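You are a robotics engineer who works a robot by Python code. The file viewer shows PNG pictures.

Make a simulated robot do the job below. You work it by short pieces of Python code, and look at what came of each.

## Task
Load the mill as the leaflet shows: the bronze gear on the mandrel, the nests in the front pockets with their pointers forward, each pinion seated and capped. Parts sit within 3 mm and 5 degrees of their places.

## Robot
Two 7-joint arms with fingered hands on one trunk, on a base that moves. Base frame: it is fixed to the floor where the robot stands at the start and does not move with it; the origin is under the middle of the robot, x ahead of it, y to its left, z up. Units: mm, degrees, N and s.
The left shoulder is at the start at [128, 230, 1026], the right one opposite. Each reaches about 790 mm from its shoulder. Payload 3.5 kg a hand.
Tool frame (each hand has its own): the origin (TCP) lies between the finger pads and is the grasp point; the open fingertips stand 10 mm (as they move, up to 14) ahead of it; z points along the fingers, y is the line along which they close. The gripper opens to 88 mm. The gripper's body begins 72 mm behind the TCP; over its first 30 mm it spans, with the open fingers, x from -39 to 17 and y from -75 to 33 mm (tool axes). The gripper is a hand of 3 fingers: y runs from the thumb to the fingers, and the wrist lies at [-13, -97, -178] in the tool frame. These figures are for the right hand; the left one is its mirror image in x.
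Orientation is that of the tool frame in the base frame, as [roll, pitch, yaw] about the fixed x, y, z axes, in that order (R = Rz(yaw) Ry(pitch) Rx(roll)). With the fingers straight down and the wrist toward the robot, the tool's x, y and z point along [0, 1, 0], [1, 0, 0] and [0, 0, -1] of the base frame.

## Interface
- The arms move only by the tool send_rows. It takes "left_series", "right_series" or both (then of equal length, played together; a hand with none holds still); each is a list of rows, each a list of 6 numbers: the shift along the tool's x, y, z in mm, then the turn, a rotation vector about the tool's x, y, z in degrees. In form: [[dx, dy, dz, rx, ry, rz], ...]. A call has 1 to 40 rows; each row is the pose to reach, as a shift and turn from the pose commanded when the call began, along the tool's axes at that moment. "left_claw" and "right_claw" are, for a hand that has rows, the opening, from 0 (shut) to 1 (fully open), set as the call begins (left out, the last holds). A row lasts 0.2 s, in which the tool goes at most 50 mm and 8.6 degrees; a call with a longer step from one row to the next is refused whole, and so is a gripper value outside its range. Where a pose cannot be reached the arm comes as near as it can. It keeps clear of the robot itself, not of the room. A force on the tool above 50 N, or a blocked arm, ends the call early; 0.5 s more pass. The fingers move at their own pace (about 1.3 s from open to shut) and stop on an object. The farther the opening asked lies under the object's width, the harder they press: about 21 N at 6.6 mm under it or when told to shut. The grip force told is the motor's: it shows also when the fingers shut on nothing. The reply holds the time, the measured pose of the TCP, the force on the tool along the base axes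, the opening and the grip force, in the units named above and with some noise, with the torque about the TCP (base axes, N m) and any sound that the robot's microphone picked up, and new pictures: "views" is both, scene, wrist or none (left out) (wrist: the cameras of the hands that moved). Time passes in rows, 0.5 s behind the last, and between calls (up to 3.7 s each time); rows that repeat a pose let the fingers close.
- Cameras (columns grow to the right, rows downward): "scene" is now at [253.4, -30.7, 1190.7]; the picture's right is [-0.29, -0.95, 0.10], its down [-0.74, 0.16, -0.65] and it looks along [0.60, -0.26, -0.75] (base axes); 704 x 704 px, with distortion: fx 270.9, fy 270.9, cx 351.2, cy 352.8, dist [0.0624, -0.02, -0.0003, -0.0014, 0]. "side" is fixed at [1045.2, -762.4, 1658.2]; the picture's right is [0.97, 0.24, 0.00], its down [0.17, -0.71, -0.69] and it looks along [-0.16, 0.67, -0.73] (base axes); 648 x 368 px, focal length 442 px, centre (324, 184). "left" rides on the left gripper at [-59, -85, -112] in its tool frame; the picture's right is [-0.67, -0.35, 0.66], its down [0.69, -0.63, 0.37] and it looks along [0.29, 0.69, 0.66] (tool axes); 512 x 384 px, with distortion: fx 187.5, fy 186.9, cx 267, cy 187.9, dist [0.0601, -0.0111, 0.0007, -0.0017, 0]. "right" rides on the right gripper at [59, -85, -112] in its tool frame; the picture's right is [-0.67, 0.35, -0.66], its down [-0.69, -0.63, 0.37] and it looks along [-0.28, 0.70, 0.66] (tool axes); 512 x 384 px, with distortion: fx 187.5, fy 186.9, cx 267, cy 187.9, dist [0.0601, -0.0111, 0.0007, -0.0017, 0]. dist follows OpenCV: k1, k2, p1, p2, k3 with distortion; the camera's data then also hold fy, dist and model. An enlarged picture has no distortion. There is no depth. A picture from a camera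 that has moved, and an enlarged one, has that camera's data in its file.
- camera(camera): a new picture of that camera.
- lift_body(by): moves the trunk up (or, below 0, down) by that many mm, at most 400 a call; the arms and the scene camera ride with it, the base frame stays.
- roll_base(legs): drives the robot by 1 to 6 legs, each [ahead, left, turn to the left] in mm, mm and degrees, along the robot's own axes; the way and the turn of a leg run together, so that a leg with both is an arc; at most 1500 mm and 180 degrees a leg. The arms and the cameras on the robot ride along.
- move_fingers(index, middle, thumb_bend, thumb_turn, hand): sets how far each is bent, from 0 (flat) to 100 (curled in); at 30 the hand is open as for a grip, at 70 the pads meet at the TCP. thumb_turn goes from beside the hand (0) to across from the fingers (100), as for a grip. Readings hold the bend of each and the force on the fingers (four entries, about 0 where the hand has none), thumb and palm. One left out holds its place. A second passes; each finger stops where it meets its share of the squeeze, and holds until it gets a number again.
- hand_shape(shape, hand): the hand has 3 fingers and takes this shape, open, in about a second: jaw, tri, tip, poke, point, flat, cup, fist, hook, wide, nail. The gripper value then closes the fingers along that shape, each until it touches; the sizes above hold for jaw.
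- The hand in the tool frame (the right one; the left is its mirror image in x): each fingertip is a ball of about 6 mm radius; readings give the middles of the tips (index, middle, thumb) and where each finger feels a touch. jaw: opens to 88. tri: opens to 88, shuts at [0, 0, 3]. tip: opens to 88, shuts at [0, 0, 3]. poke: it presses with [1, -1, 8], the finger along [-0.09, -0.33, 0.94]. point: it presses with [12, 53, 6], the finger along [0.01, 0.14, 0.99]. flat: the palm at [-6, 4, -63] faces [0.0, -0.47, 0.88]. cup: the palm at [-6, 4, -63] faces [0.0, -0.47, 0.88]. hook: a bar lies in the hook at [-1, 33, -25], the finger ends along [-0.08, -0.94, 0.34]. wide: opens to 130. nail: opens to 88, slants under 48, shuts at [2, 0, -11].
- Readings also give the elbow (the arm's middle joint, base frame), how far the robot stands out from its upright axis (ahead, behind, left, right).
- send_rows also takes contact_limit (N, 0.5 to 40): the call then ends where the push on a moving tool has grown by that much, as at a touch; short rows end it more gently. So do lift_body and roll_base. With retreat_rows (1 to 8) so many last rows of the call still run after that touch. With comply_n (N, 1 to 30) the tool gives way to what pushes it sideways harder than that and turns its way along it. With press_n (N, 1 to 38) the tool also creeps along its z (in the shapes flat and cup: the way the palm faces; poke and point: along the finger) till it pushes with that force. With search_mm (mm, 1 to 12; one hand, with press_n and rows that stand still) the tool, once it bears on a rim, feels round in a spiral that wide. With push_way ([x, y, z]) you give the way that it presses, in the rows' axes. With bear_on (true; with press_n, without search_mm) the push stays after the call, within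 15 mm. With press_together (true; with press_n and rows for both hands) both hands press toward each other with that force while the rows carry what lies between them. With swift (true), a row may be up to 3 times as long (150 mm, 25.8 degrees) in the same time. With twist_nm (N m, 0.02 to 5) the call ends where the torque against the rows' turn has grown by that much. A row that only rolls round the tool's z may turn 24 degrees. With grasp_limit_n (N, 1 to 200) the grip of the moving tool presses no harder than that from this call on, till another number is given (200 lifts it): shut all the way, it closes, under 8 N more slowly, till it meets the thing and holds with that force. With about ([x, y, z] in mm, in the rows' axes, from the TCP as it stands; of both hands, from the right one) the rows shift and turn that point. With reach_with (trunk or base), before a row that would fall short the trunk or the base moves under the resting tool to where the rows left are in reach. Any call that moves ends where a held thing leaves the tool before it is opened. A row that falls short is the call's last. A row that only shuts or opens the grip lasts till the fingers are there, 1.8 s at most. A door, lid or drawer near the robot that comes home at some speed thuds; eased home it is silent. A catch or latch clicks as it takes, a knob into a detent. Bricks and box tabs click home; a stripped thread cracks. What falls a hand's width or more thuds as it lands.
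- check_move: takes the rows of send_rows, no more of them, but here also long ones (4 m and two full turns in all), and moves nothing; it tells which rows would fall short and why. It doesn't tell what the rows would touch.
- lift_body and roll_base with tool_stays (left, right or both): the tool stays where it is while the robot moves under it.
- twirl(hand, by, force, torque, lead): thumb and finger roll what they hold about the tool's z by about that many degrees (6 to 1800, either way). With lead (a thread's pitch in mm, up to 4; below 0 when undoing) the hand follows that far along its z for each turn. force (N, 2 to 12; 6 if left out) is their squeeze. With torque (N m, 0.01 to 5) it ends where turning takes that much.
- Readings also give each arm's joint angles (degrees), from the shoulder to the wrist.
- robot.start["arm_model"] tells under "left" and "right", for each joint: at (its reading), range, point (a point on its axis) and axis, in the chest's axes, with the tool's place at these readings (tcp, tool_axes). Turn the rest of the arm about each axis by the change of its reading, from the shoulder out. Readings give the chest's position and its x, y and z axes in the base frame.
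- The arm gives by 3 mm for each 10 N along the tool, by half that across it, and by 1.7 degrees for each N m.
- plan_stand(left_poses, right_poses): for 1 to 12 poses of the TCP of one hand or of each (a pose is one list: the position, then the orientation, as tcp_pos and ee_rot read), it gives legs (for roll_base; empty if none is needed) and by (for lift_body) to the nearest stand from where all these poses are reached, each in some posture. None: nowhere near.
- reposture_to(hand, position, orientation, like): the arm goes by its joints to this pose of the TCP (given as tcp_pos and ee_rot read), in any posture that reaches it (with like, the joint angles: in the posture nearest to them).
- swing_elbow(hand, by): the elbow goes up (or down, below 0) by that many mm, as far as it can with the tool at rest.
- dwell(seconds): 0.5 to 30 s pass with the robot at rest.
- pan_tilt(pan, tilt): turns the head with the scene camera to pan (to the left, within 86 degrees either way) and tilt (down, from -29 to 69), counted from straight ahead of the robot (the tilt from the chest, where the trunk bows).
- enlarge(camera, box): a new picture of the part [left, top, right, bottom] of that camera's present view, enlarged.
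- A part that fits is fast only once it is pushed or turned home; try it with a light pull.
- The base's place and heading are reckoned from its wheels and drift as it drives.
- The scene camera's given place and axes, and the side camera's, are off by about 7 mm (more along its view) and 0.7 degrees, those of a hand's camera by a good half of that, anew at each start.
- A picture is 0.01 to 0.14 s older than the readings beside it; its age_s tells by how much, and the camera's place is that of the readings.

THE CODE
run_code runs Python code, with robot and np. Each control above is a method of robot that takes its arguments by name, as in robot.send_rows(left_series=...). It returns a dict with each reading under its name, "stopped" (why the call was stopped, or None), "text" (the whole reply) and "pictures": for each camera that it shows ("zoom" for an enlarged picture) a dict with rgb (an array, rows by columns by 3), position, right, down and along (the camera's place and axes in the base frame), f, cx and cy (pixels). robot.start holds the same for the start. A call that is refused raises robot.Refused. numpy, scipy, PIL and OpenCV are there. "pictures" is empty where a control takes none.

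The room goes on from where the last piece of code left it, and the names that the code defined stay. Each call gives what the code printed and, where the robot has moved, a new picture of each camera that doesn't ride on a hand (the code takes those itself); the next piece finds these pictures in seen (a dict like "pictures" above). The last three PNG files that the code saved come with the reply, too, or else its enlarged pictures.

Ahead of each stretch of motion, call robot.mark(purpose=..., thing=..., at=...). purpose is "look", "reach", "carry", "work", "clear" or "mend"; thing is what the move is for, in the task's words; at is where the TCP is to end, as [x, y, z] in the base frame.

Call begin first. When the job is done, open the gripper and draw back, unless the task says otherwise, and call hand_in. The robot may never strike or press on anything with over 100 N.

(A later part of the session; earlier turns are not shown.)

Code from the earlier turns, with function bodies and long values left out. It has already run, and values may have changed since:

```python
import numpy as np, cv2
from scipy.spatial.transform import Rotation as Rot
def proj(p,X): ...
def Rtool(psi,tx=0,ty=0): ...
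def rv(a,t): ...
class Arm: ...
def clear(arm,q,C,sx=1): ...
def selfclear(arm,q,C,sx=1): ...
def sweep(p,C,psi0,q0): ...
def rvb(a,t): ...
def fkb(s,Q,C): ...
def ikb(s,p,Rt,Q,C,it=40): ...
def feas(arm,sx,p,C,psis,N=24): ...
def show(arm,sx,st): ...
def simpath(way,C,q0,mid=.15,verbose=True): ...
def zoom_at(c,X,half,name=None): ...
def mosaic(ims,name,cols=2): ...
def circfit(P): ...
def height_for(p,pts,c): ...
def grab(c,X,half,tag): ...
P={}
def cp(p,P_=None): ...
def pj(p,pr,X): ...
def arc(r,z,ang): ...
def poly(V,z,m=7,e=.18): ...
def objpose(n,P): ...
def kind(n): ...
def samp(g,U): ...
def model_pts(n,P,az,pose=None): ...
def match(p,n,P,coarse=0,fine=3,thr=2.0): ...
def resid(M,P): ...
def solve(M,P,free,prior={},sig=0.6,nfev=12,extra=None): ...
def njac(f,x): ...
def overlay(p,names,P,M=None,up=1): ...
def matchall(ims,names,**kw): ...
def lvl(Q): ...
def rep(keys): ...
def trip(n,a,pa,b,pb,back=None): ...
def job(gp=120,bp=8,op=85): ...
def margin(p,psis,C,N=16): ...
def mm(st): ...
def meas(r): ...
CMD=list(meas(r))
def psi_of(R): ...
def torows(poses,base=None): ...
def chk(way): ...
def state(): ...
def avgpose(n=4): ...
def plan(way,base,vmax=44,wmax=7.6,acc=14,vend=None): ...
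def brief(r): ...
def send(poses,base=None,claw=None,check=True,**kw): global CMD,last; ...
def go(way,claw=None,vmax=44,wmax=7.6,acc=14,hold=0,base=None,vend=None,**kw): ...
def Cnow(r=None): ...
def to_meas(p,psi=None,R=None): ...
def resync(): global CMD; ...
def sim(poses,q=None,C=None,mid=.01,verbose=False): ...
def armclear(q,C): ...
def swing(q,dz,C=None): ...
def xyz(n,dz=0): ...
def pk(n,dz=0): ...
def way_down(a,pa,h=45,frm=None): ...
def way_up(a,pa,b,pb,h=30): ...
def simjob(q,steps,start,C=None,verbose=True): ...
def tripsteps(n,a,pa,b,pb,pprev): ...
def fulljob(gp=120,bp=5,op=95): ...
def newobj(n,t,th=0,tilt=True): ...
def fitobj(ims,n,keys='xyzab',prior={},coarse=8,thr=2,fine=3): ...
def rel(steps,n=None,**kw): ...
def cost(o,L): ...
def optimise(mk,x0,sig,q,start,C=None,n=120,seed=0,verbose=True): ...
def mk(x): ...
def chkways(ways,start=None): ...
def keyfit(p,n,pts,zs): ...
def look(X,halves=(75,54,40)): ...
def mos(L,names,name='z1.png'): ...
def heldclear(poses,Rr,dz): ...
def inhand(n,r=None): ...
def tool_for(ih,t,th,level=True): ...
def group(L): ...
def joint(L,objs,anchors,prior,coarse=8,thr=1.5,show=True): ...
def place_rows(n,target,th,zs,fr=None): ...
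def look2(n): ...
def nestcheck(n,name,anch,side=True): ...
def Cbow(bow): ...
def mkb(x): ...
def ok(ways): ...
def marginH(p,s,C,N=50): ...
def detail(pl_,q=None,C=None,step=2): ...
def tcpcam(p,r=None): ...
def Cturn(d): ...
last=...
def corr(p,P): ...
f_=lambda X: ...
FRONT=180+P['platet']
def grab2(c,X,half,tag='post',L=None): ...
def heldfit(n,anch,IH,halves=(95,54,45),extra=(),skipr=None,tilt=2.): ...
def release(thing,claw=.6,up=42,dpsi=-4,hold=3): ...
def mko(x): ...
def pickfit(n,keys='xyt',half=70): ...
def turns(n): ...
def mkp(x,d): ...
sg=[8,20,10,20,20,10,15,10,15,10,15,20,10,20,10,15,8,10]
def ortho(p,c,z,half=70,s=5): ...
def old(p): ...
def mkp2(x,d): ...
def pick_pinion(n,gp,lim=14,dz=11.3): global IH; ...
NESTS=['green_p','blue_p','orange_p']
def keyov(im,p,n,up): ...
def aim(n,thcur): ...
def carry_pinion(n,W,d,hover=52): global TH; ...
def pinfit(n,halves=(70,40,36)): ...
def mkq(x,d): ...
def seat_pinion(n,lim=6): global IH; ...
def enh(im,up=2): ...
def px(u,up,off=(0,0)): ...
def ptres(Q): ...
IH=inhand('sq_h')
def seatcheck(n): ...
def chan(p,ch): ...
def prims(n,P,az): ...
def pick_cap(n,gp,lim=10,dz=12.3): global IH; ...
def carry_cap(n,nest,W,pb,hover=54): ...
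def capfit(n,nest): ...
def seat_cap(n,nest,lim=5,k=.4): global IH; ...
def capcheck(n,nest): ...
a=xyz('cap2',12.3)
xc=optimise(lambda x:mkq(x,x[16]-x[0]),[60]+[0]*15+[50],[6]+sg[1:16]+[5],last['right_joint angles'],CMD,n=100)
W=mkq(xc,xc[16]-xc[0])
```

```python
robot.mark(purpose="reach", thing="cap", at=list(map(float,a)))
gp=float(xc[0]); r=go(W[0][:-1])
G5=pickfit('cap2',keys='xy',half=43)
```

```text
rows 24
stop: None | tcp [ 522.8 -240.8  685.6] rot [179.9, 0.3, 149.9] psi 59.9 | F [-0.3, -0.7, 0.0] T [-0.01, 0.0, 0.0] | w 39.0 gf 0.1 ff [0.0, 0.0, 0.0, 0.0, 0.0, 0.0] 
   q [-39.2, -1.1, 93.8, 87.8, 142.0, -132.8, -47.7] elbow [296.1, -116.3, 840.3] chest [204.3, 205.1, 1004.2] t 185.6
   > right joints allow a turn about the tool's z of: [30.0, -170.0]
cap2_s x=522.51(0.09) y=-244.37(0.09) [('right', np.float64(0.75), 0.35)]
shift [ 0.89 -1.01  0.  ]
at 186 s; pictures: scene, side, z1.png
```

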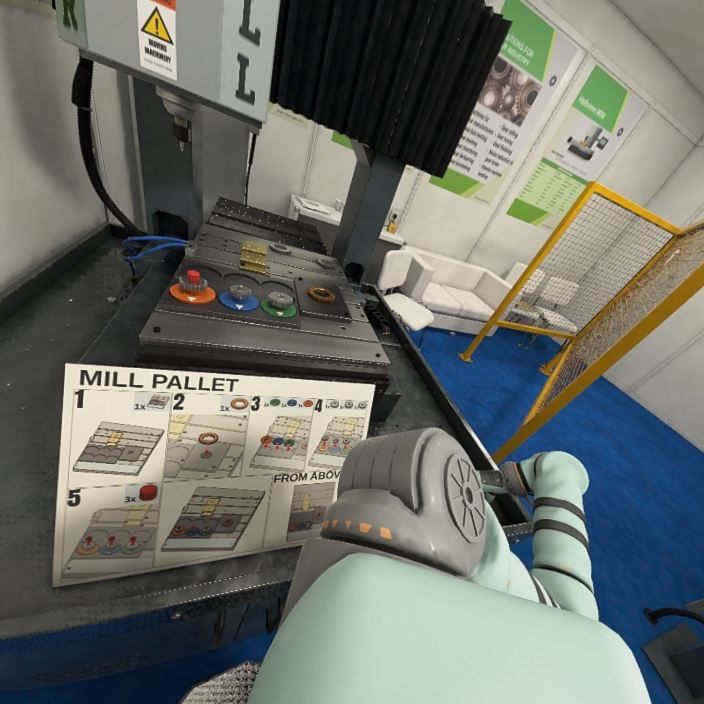

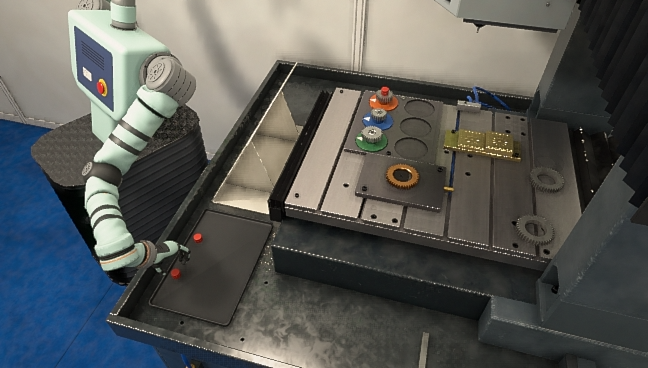

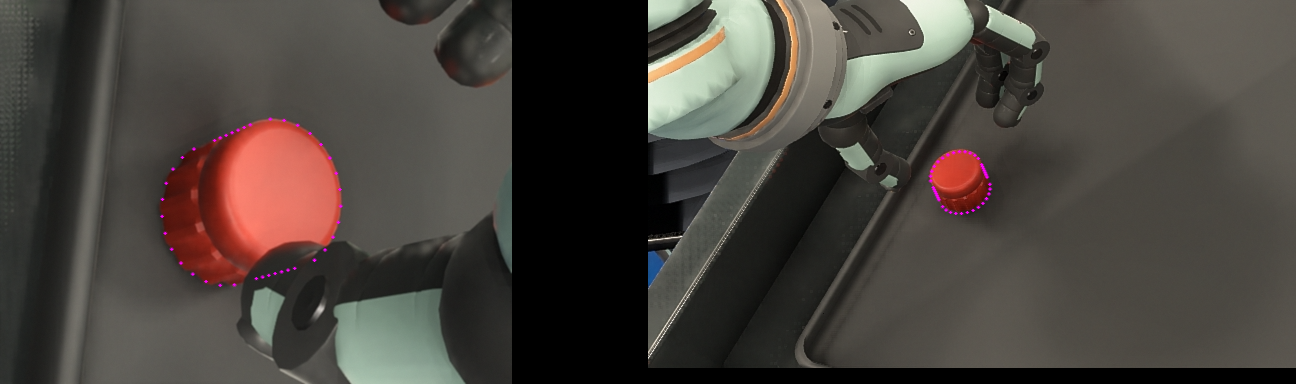

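```python
print(gp, xyz('cap2',12.3), xyz('cap1',12.3))
```

```text
60.0 [ 521.63 -243.35  656.47] [ 528.85 -122.64  656.26]
at 186 s; pictures: none, as the robot has not moved
```

```python
r=pick_cap('cap2',gp)
```

```text
rows 8
stop: None | tcp [ 521.4 -243.2  655.6] rot [179.9, -0.3, 150.0] psi 60.0 | F [-0.3, -0.7, -0.7] T [-0.03, 0.02, -0.04] | w 39.0 gf 0.1 ff [0.0, 0.0, 0.1, 0.0, 0.0, 0.0] 
   q [-35.0, -0.8, 95.6, 84.0, 137.4, -134.0, -50.6] elbow [305.2, -109.8, 818.9] chest [202.5, 205.2, 1006.0] t 187.7
   > right joints allow a turn about the tool's z of: [30.0, -160.0]
cap in tool [-1.61 -0.47 11.42]
stop: None | tcp [ 521.2 -242.9  655.7] rot [179.9, -0.3, 150.0] psi 60.0 | F [1.0, -0.6, 0.7] T [0.0, 0.0, -0.04] | w 18.2 gf 7.2 ff [2.8, 2.0, 0.1, 0.1, 5.0, 0.1] 
   q [-35.0, -0.8, 95.6, 84.0, 137.4, -133.9, -50.6] elbow [305.2, -109.8, 818.9] chest [202.5, 205.3, 1006.0] t 189.6
   > right joints allow a turn about the tool's z of: [30.0, -160.0]
[[5.5, 12.7, 3.6], [-9.5, 14.7, 3.5], [-0.3, -14.5, 2.1]]
cap2_h x=522.13(0.42) y=-243.80(0.42) z=644.51(0.58) a=-0.65(1.19) b=-0.43(1.45)
offs {'g32rightox': -0.4, 'g32rightoy': 1.9, 'g32rightoz': 0.3}
[('right', 'cap2_h', 0.57, 0.59), ('side', 'cap2_h', 0.97, 0.71)]
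[-1.32 -0.33 11.19]
at 190 s; pictures: scene, side, z1.png
```

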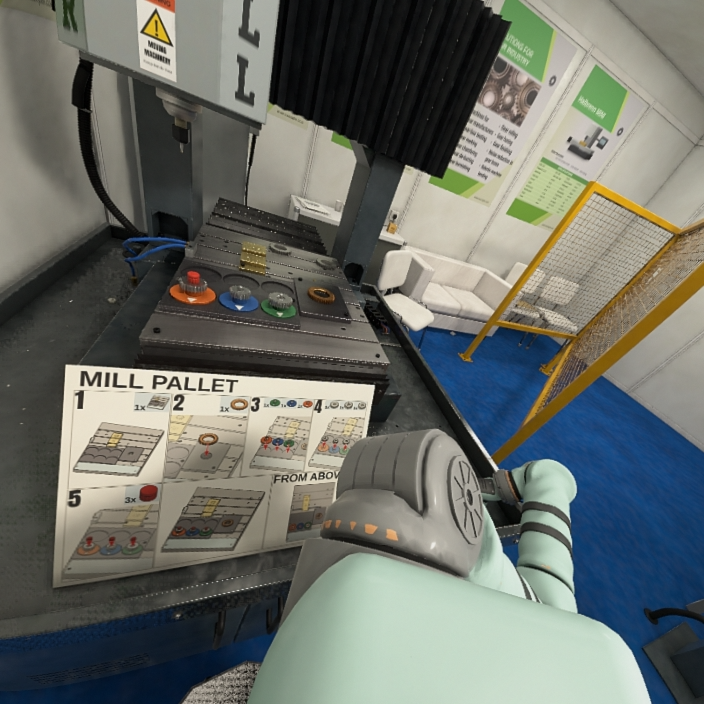

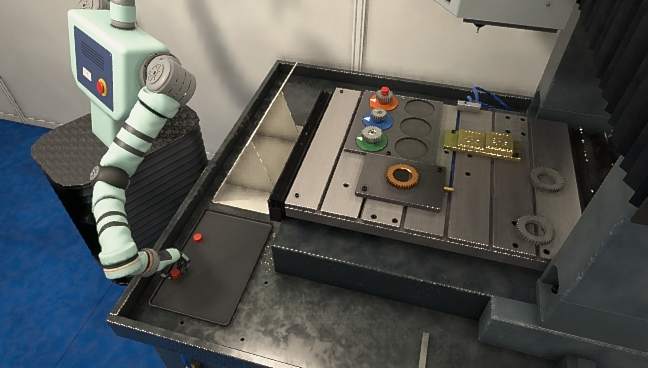

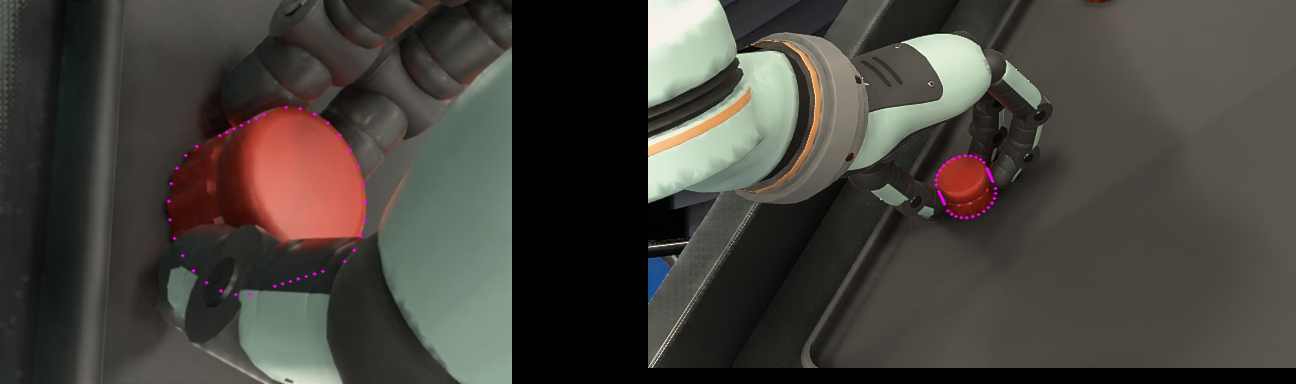

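```python
r=carry_cap('cap2','blue_p',W,52.)
if r is not None and not r['stopped']: G5=capfit('cap2','blue_p')
```

```text
52.0 0.0011956168061058813 31.010847295927853 13.213349636184638 [-39. 103.  57.  74. 127. -66.  10.]
rows 23
stop: None | tcp [958.2 256.2 919.2] rot [-179.8, 0.4, 141.7] psi 51.7 | F [0.1, 0.3, -0.2] T [0.02, 0.0, 0.0] | w 15.4 gf 7.2 ff [2.7, 3.7, 0.0, 0.0, 5.8, 0.0] 
   q [-38.9, 100.4, 59.9, 77.0, 123.4, -68.4, 13.4] elbow [690.0, -20.4, 1069.8] chest [206.5, 207.1, 1005.7] t 195.6
   > right joints allow a turn about the tool's z of: [140.0, -30.0]
cap2_h x=959.97(0.31) y=252.42(0.21) z=905.91(0.19) a=-0.77(1.22) b=-3.55(2.00)
offs {'g33rightox': -1.1, 'g33rightoy': -1.0, 'g33rightoz': -1.3, 'g33sceneox': -0.2, 'g33sceneoy': 0.2, 'g33sceneoz': -0.0}
[('right', 'cap2_h', 0.57, 0.52), ('side', 'cap2_h', 0.78, 0.67), ('side', 'blue_p', 0.76, 0.29), ('scene', 'cap2_h', 0.65, 0.47), ('scene', 'blue_p', 0.86, 0.17), ('right', 'blue_p', 0.85, 0.22), ('scene', 'blue_p', 0.86, 0.2)]
offset from stud [-1.26 -2.08 52.31] inhand [-3.64 -1.83 13.32]
at 196 s; pictures: scene, side, z1.png
```

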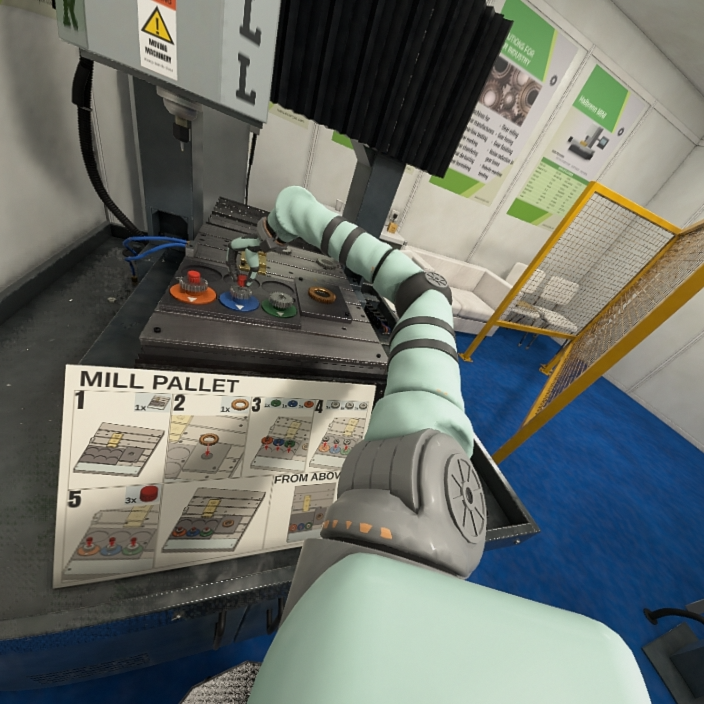

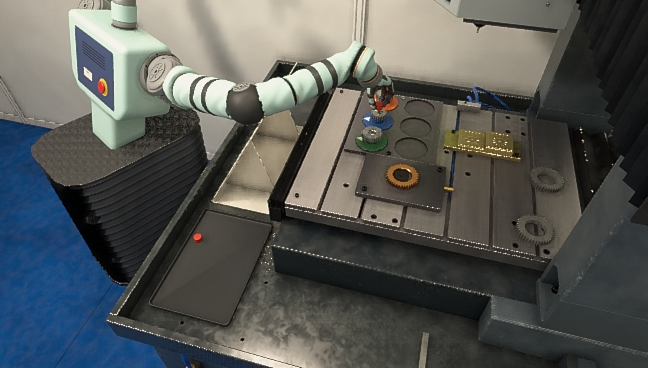

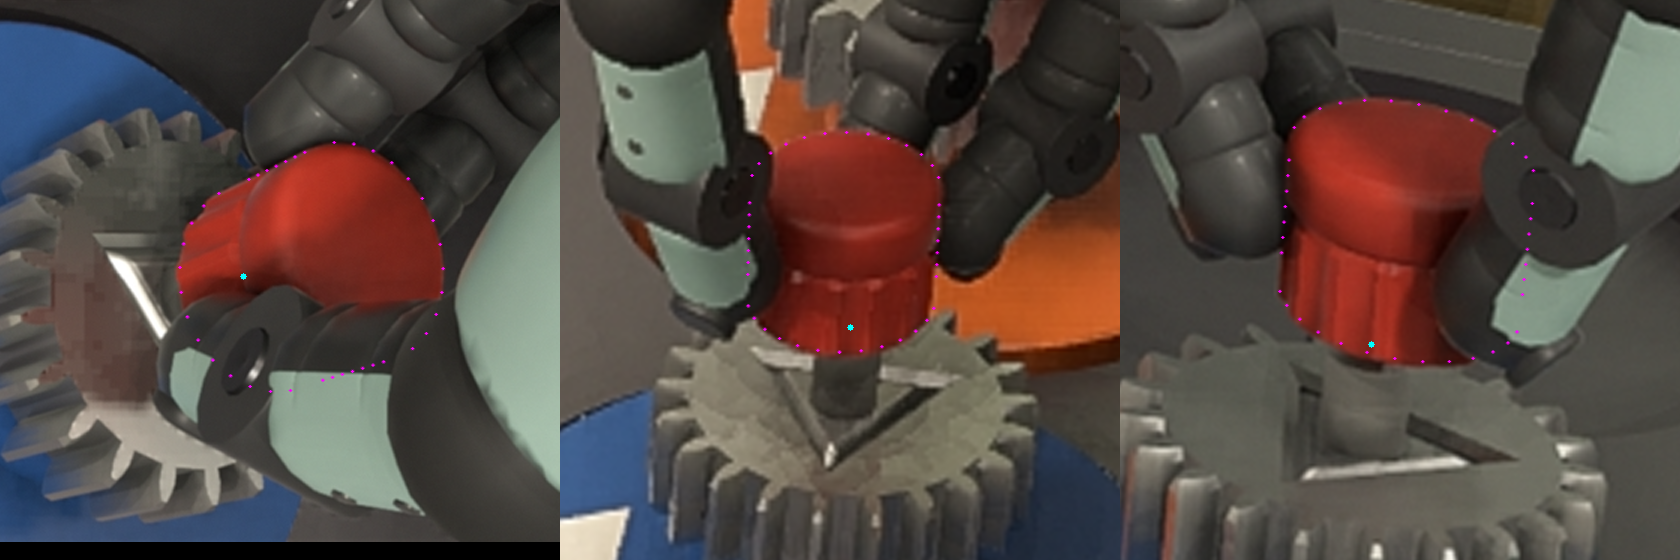

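```python
r=seat_cap('cap2','blue_p')
print(r['text'][-600:])
G5=capfit('cap2','blue_p')
```

```text
stop: None | tcp [960.8 257.8 904.3] rot [-179.3, -1.0, 141.9] psi 51.9 | F [-1.0, 0.8, 3.4] T [0.02, -0.04, 0.0] | w 16.7 gf 9.7 ff [4.5, 4.5, 0.1, 0.0, 8.1, 0.0] 
   q [-39.2, 101.8, 56.0, 75.0, 126.6, -65.0, 10.1] elbow [692.9, -13.1, 1069.9] chest [204.6, 206.8, 1005.6] t 197.9
   > right joints allow a turn about the tool's z of: [130.0, -20.0]
above seat by 0.8368671308505782
s: [[5.3, 11.0, 3.4], [-8.9, 11.0, 3.0], [0.2, -16.1, 2.1]]
right_touch: [[2.6, 8.2, 3.5], [-7.1, 8.8, 3.5], [-0.7, -11.5, 2.4]]
right_joint angles: [-39.2, 101.8, 56.0, 75.0, 126.6, -65.0, 10.1]
right_elbow: [692.9, -13.1, 1069.9]
right joints allow a turn about the tool's z of: [130.0, -20.0]
trunk travel left (down, up): [-98.0, 357.0]
robot x, y, heading: [164.6, 147.1, 59.2]
stands out: [546.0, 265.0, 427.0, 679.0]
chest position: [204.6, 206.8, 1005.6]
chest axes: [[0.4785, 0.8129, -0.332], [-0.8616, 0.5075, 0.0007], [0.1691, 0.2858, 0.9433]]
head pan, tilt: [-76.0, 30.9]
stops so far: 1
cap2_h x=962.08(0.33) y=254.29(0.22) z=891.42(0.21) a=0.10(1.23) b=-1.92(1.90)
offs {'g34rightox': -1.0, 'g34rightoy': 0.2, 'g34rightoz': -1.3, 'g34sceneox': -0.1, 'g34sceneoy': 0.1, 'g34sceneoz': 0.0}
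[('right', 'cap2_h', 0.55, 0.61), ('side', 'cap2_h', 0.72, 0.65), ('side', 'blue_p', 0.77, 0.38), ('scene', 'cap2_h', 0.6, 0.41), ('scene', 'blue_p', 0.86, 0.16), ('right', 'blue_p', 0.86, 0.15), ('scene', 'blue_p', 0.86, 0.19)]
offset from stud [ 0.85 -0.21 37.82] inhand [-3.39 -1.81 12.84]
at 198 s; pictures: scene, side, z1.png
```

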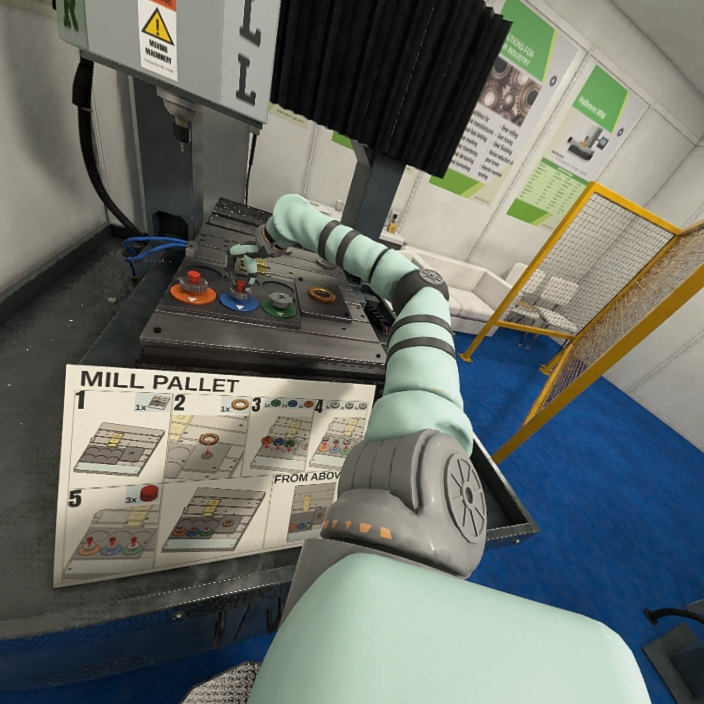

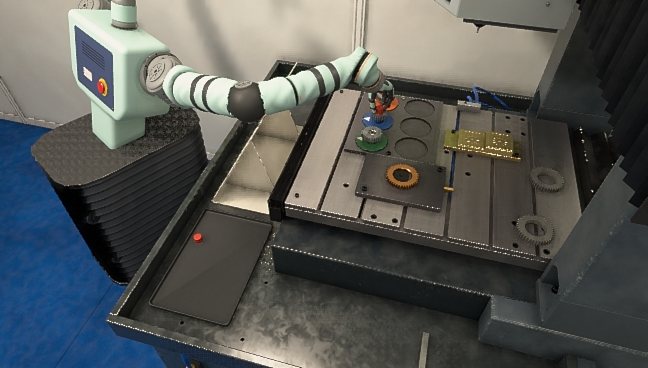

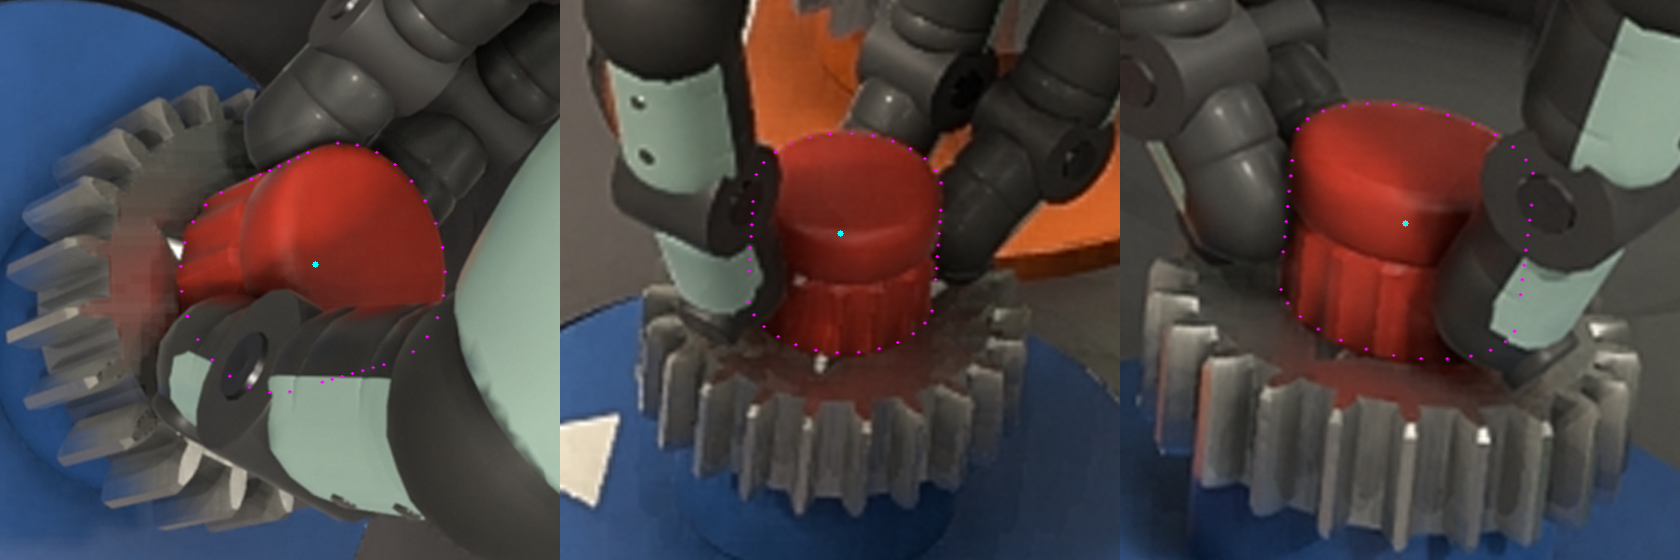

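```python
print(r['text'][:500])
robot.mark(purpose="work", thing="cap", at=list(map(float,CMD[0]+[0,0,-1.2])))
r=rel([(-.3,0,-.7),(-.5,0,-1.2)],contact_limit=6)
print(r['text'][:400])
```

```text
time_s: 197.9
left_tcp_pos: [332.2, 579.8, 1111.6]
left_ee_rot: [-179.8, -0.1, 149.5]
left_wrist_force: [0.7, 0.8, -0.4]
left_ft_torque: [0.0, -0.03, 0.01]
left_grip_width: 87.8
left_gripper_force: 0.1
left_shape: jaw
left_bend: [30.0, 30.0, 30.0, 97.0]
left_finger forces: [0.0, 0.0, 0.0, 0.0, 0.0, 0.0]
left_fingertips: [[-5.5, 48.7, 2.1], [8.3, 50.4, 3.5], [0.0, -49.7, 0.3]]
left_joint angles: [144.1, 63.9, -70.0, 111.3, 140.4, -122.2, 122.2]
left_elbow: [17.0, 608.1, 1208.5]
right_tcp_pos: [96
stop: None | tcp [960.5 257.8 904. ] rot [-179.3, -1.0, 141.9] psi 51.9 | F [-1.4, 0.1, 5.1] T [0.01, -0.04, 0.0] | w 16.5 gf 9.7 ff [4.9, 5.3, 0.0, 0.1, 9.4, 0.1] 
   q [-39.3, 101.8, 56.0, 75.1, 126.6, -64.8, 10.1] elbow [691.7, -11.7, 1065.8] chest [204.5, 206.7, 1005.7] t 198.5
   > right joints allow a turn about the tool's z of: [130.0, -20.0]
time_s: 198.5
left_tcp_pos: [332.1, 579.7, 1111.7]
left_ee_rot: [-179.8, -0.1, 149.5]
left_wrist_force: [-0.1, -0.2, -0.7]
left_ft_torque: [0.01, 0.0, -0.01]
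left_grip_width: 87.8
left_gripper_force: 0.1
left_shape: jaw
left_bend: [30.0, 30.0, 30.0, 97.0]
left_finger forces: [0.0, 0.0, 0.0, 0.0, 0.1, 0.0]
left_fingertips: [[-5.5, 48.7, 2.1], [8.3, 50.4, 3.5], [0.0, -49.7, 0.3]]
left_joint angles:
at 199 s; pictures: scene, side
```

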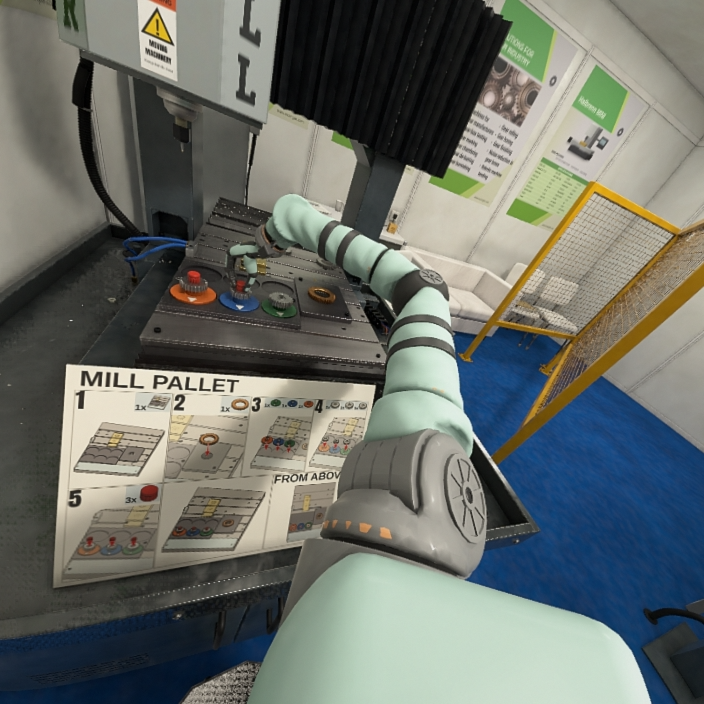

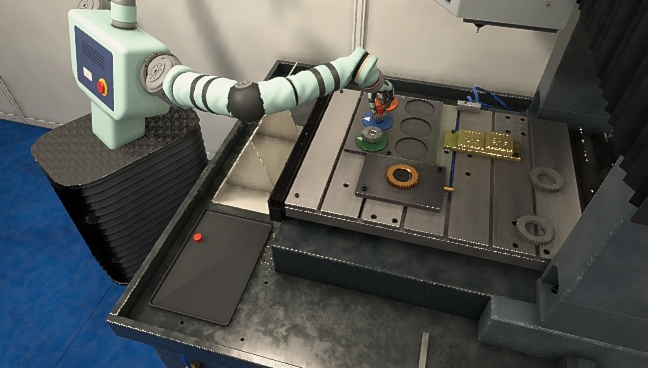

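```python
r=release('cap',claw=.42,up=28,dpsi=0)
print([l for l in r['text'].split('\n') if 'heard' in l or 'sound' in l])
G5=capcheck('cap2','blue_p')
```

```text
stop: None | tcp [957.9 256.2 928.3] rot [-179.7, 0.1, 142.3] psi 52.3 | F [-0.3, -0.5, -0.1] T [0.01, 0.0, 0.0] | w 36.4 gf 0.3 ff [0.0, 0.0, 0.0, 0.0, 0.1, 0.0] 
   q [-37.4, 100.6, 60.3, 76.1, 124.3, -70.9, 13.5] elbow [690.3, -15.1, 1070.8] chest [206.2, 206.9, 1005.3] t 202.6
   > right joints allow a turn about the tool's z of: [140.0, -30.0]
   > heard: snap
['heard: snap']
cap2_h x=962.25(0.28) y=254.53(0.20) z=891.26(0.19) a=1.03(1.07) b=-4.27(1.62)
blue_p x=961.28(0.14) y=254.50(0.15) t=180.88(0.26)
offs {'g35rightox': -1.5, 'g35rightoy': -0.3, 'g35rightoz': -1.5, 'g35sceneox': -0.1, 'g35sceneoy': 0.1, 'g35sceneoz': -0.1}
cap-nest [ 0.97  0.03 37.66] nest-pocket [ 0.31 -0.88 -5.37] pointer 2.4255292774220436
at 203 s; pictures: scene, side, z1.png
```

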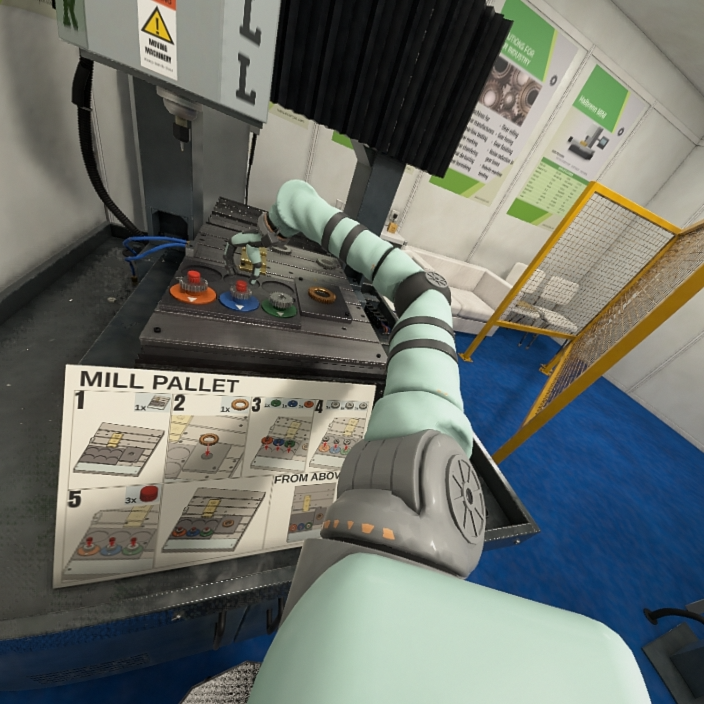

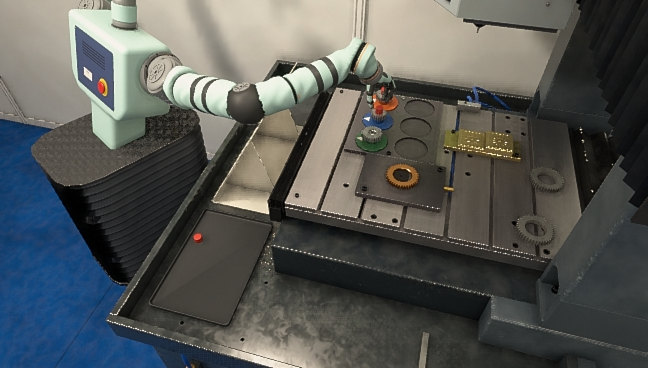

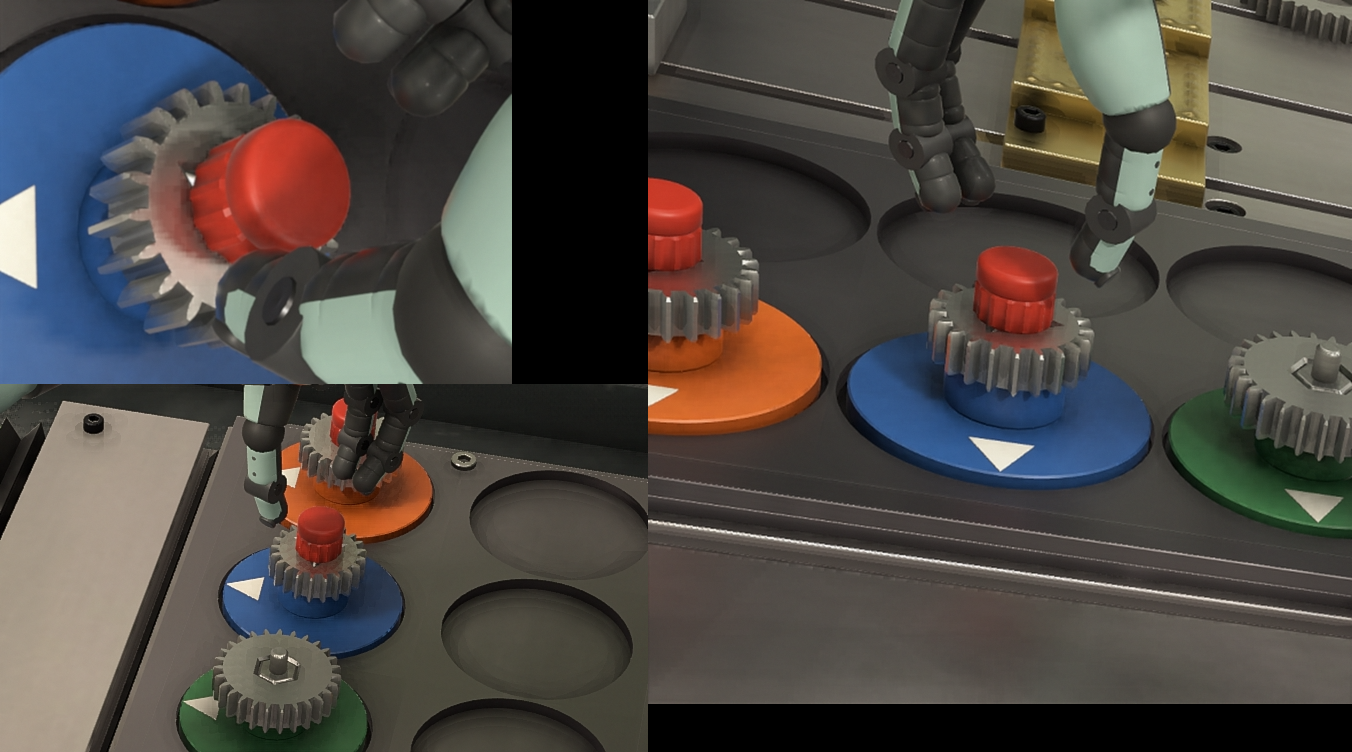

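```python
print(sg)
a=xyz('cap1',12.3); b=xyz('green_p',49); resync()
xc=optimise(lambda x:mkq(x,x[16]-x[0]),[80]+[0]*15+[50],[6]+list(sg[1:16])+[5],last['right_joint angles'],CMD,n=100); W=mkq(xc,xc[16]-xc[0]); print(np.round(xc,1)); print(chkways(W))
```

```text
[8, 20, 10, 20, 20, 10, 15, 10, 15, 10, 15, 20, 10, 20, 10, 15, 8, 10]
best 108.4 [ 92.    6.8   4.9  23.3  -1.   -9.5  14.4 -20.   10.1   4.8 -17.4   8.7   5.5   6.4   9.8  -0.5  47.3]
  n=28 err 0 clr 31@14 self 20 marg 9/j5@23 [ -36.   -6.   80.  110.  144. -142.  -50.] [288. -91. 816.]
  n=23 err 0 clr 41@9 self 22 marg 8/j5@3 [-42.  88.  65.  81. 121. -72.  11.] [ 664.  -73. 1039.]
[ 92.    6.8   4.9  23.3  -1.   -9.5  14.4 -20.   10.1   4.8 -17.4   8.7   5.5   6.4   9.8  -0.5  47.3]
every row is in reach
at 203 s; pictures: scene, side
```

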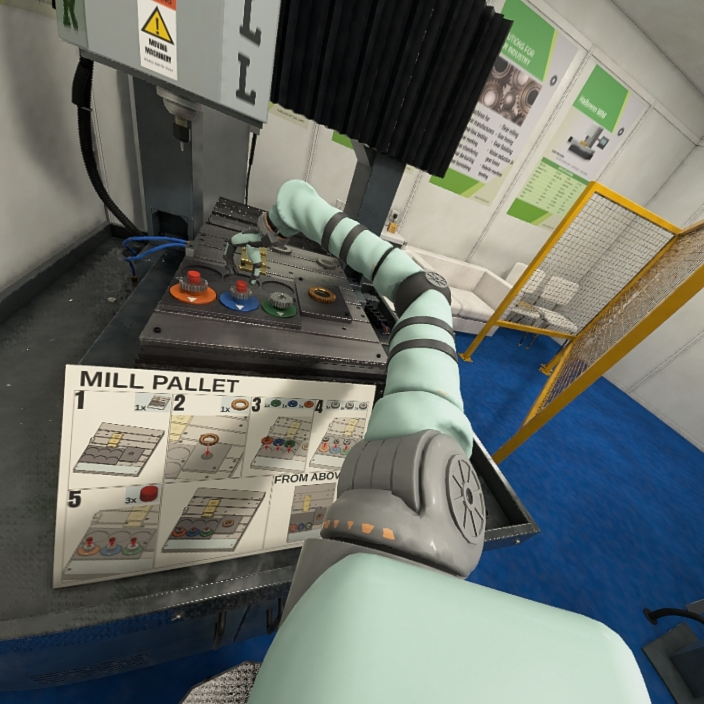

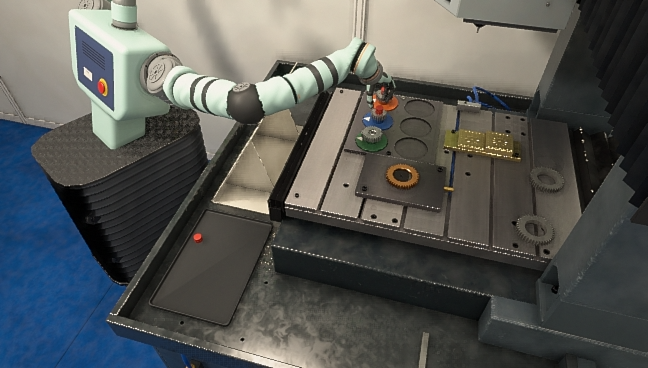

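```python
gp=float(xc[0]); pl_=plan(W[0][:-1],CMD); print([np.round(p[0]).tolist() for p in pl_[:7]])
zmin=min(p[0][2] for p in pl_[:7])
if zmin>=CMD[0][2]-.5:
    robot.mark(purpose="reach",thing="cap",at=list(map(float,a)))
    r=go(W[0][:-1])
    if r is not None and not r['stopped']: G=pickfit('cap1',keys='xy',half=43)
```

```text
[[952.0, 247.0, 930.0], [938.0, 227.0, 934.0], [918.0, 195.0, 939.0], [896.0, 158.0, 943.0], [876.0, 120.0, 945.0], [860.0, 80.0, 944.0], [848.0, 38.0, 942.0]]
rows 27
stop: None | tcp [ 526.8 -119.8  683.9] rot [180.0, 0.3, -178.3] psi 91.7 | F [0.1, 0.9, 0.1] T [0.05, -0.02, -0.01] | w 36.4 gf 0.0 ff [0.0, 0.0, 0.0, 0.0, 0.1, 0.0] 
   q [-46.0, -3.7, 74.0, 113.3, 145.0, -129.8, -55.2] elbow [271.6, -115.1, 858.8] chest [204.0, 207.1, 1002.6] t 209.1
   > right joints allow a turn about the tool's z of: [10.0, -150.0]
cap1_s x=528.69(0.09) y=-124.46(0.11) [('right', np.float64(0.68), 0.43)]
shift [-0.15 -1.82  0.  ]
at 209 s; pictures: scene, side, z1.png
```

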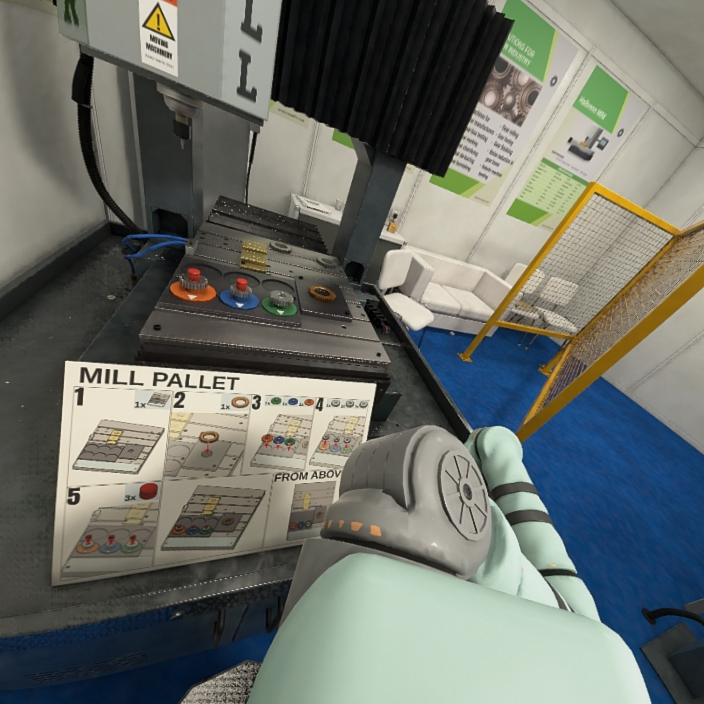

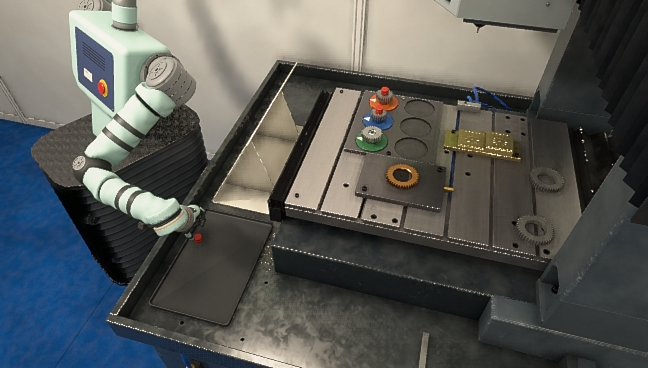

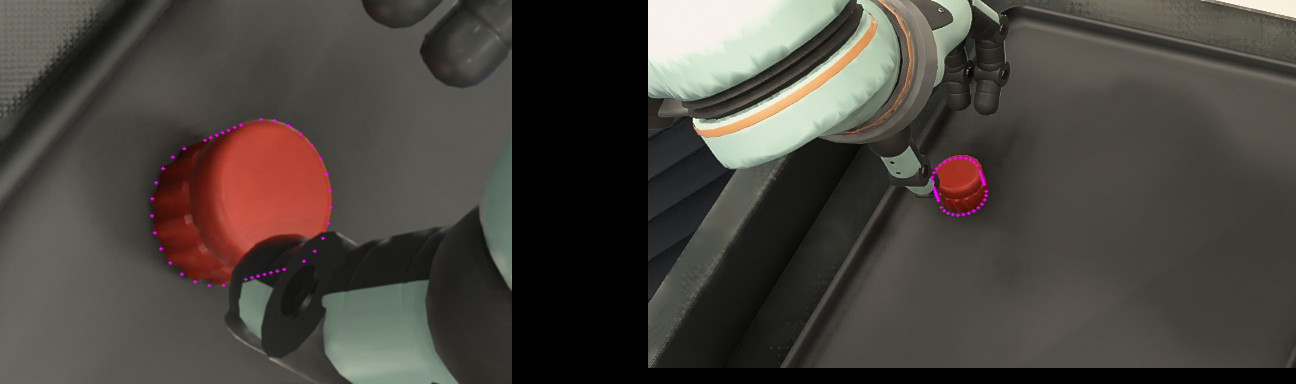

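```python
print(CMD[0], meas(last)[0]); print(last['text'])
print(robot.check_move(right_series=[[0,0,0,0,0,0],[0,0,15,0,0,0],[0,0,28,0,0,0]])['text'])
```

```text
[ 528.85 -122.64  686.26] [ 526.8 -119.8  683.9]
time_s: 209.1
left_tcp_pos: [332.1, 579.9, 1111.7]
left_ee_rot: [-179.8, -0.1, 149.5]
left_wrist_force: [0.4, 0.2, 0.3]
left_ft_torque: [0.03, -0.01, -0.03]
left_grip_width: 87.8
left_gripper_force: 0.0
left_shape: jaw
left_bend: [30.0, 30.0, 30.0, 97.0]
left_finger forces: [0.0, 0.0, 0.0, 0.1, 0.0, 0.1]
left_fingertips: [[-5.5, 48.7, 2.1], [8.3, 50.4, 3.5], [0.0, -49.7, 0.3]]
left_joint angles: [144.7, 63.8, -70.1, 110.6, 141.0, -122.7, 122.1]
left_elbow: [17.5, 611.1, 1204.6]
right_tcp_pos: [526.8, -119.8, 683.9]
right_ee_rot: [180.0, 0.3, -178.3]
right_wrist_force: [0.1, 0.9, 0.1]
right_ft_torque: [0.05, -0.02, -0.01]
right_grip_width: 36.4
right_gripper_force: 0.0
right_shape: jaw
right_bend: [53.0, 54.0, 53.0, 100.0]
right_finger forces: [0.0, 0.0, 0.0, 0.0, 0.1, 0.0]
right_fingertips: [[4.6, 24.3, 3.2], [-9.0, 24.5, 2.4], [0.0, -24.7, 2.3]]
right_joint angles: [-46.0, -3.7, 74.0, 113.3, 145.0, -129.8, -55.2]
right_elbow: [271.6, -115.1, 858.8]
right joints allow a turn about the tool's z of: [10.0, -150.0]
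trunk travel left (down, up): [-97.0, 358.0]
robot x, y, heading: [164.6, 147.1, 59.2]
stands out: [524.0, 265.0, 426.0, 566.0]
chest position: [204.0, 207.1, 1002.6]
chest axes: [[0.4779, 0.8116, -0.336], [-0.8616, 0.5076, 0.0004], [0.1709, 0.2893, 0.9418]]
head pan, tilt: [-76.0, 30.9]
stops so far: 1
every row is in reach
right fingertips at the last pose, as now bent (base frame): [[522.0, -97.0, 653.0], [536.0, -96.0, 653.0], [528.0, -146.0, 654.0]]
at 209 s; pictures: scene, side
```

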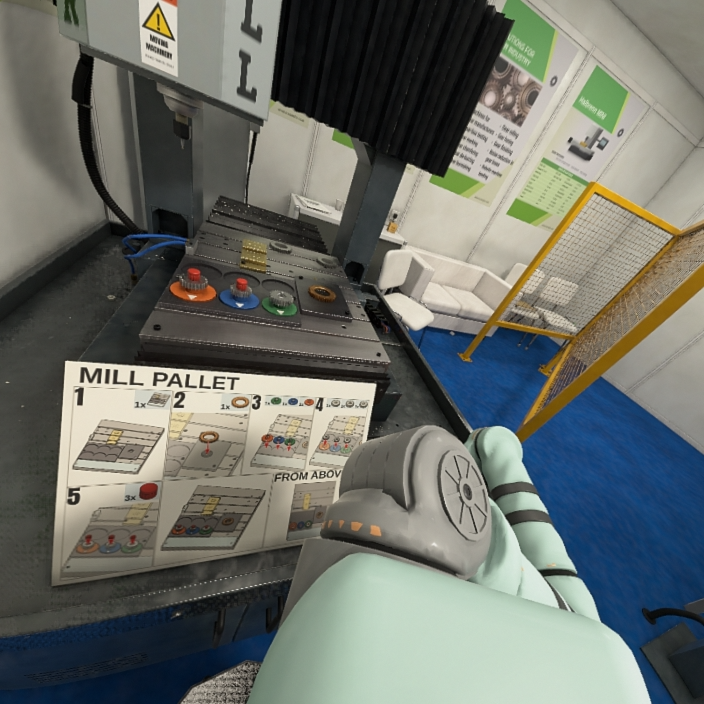

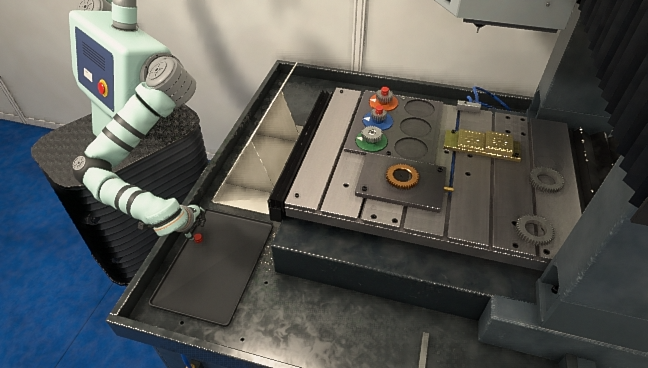

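```python
r=pick_cap('cap1',gp)
```

```text
rows 7
stop: None | tcp [ 527.  -126.5  656.9] rot [179.8, -0.2, -178.2] psi 91.8 | F [0.5, 0.1, -0.6] T [0.01, 0.0, 0.0] | w 36.4 gf 0.0 ff [0.0, 0.0, 0.1, 0.0, 0.1, 0.0] 
   q [-49.6, -1.3, 64.8, 109.0, 137.5, -117.4, -66.8] elbow [278.2, -128.5, 876.1] chest [204.0, 204.6, 1004.4] t 211.0
   > right joints allow a turn about the tool's z of: [20.0, -150.0]
cap in tool [-1.8   1.94 12.94]
stop: None | tcp [ 527.1 -126.4  657.1] rot [179.9, -0.2, -178.2] psi 91.8 | F [-0.1, -1.2, 0.0] T [-0.01, -0.01, 0.03] | w 15.3 gf 9.9 ff [4.8, 2.5, 0.0, 0.0, 7.7, 0.0] 
   q [-49.7, -1.3, 64.8, 109.0, 137.6, -117.4, -66.8] elbow [278.2, -128.5, 876.1] chest [204.2, 204.9, 1004.2] t 212.7
   > right joints allow a turn about the tool's z of: [20.0, -150.0]
[[6.4, 12.3, 4.5], [-8.2, 14.3, 2.6], [0.0, -15.0, 2.0]]
cap1_h x=530.07(0.51) y=-122.78(0.61) z=643.98(0.70) a=0.22(1.90) b=-0.20(1.81)
offs {'g36rightox': 0.0, 'g36rightoy': 0.0, 'g36rightoz': 0.0}
[('side', 'cap1_h', 0.85, 0.44)]
[-3.13  3.5  13.12]
at 213 s; pictures: scene, side, z1.png
```

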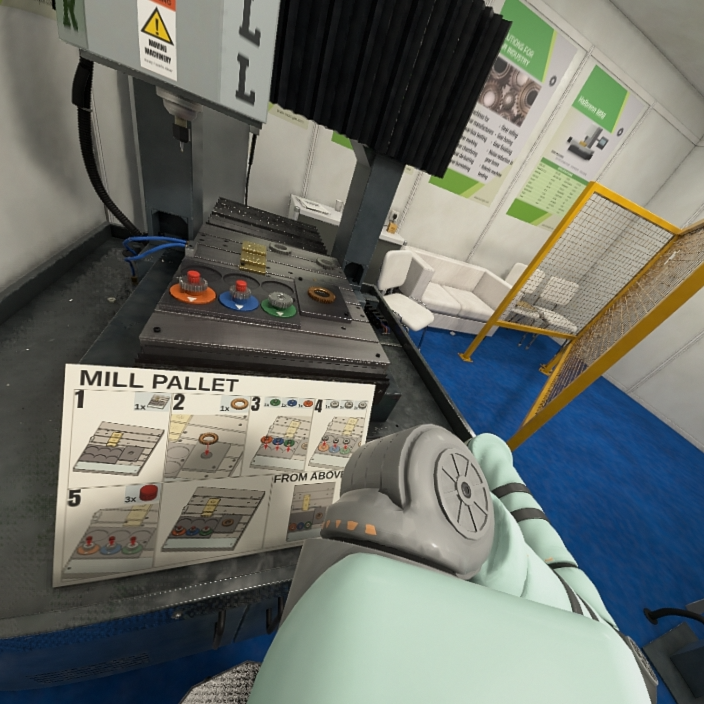

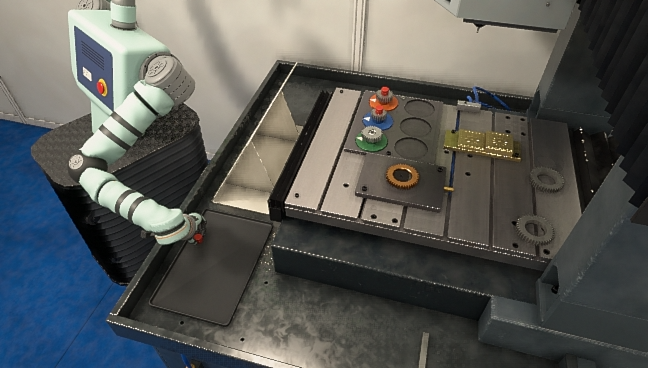

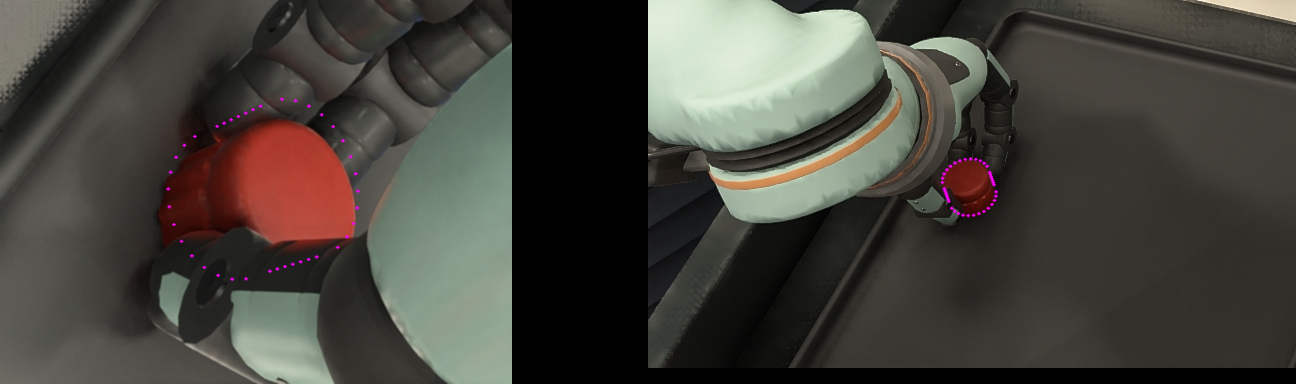

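```python
n='cap1'; pm,Rm=meas(last)
L=[grab2('right',xyz(n,8),43),grab2('side',xyz(n,8),54)]; newobj(n+'_h',pm+Rm@np.array([-1.8,-.8,12.9]),0)
joint(L,{n+'_h':'xyzab'},[],{n+'_ha':(0,2),n+'_hb':(0,2),n+'_hz':(P[n+'z'],.7)},coarse=14)
mosaic([overlay(p,[n+'_h'],P) for p in L],'z1.png'); IH=inhand(n+'_h'); print(IH[0])
```

```text
cap1_h x=530.60(0.45) y=-123.75(0.54) z=644.08(0.60) a=0.37(1.52) b=0.45(1.36)
offs {'g37rightox': -0.6, 'g37rightoy': 1.3, 'g37rightoz': 0.9}
[('right', 'cap1_h', 0.42, 0.38), ('side', 'cap1_h', 0.85, 0.7)]
[-3.62  2.51 13.01]
at 213 s; pictures: z1.png
```

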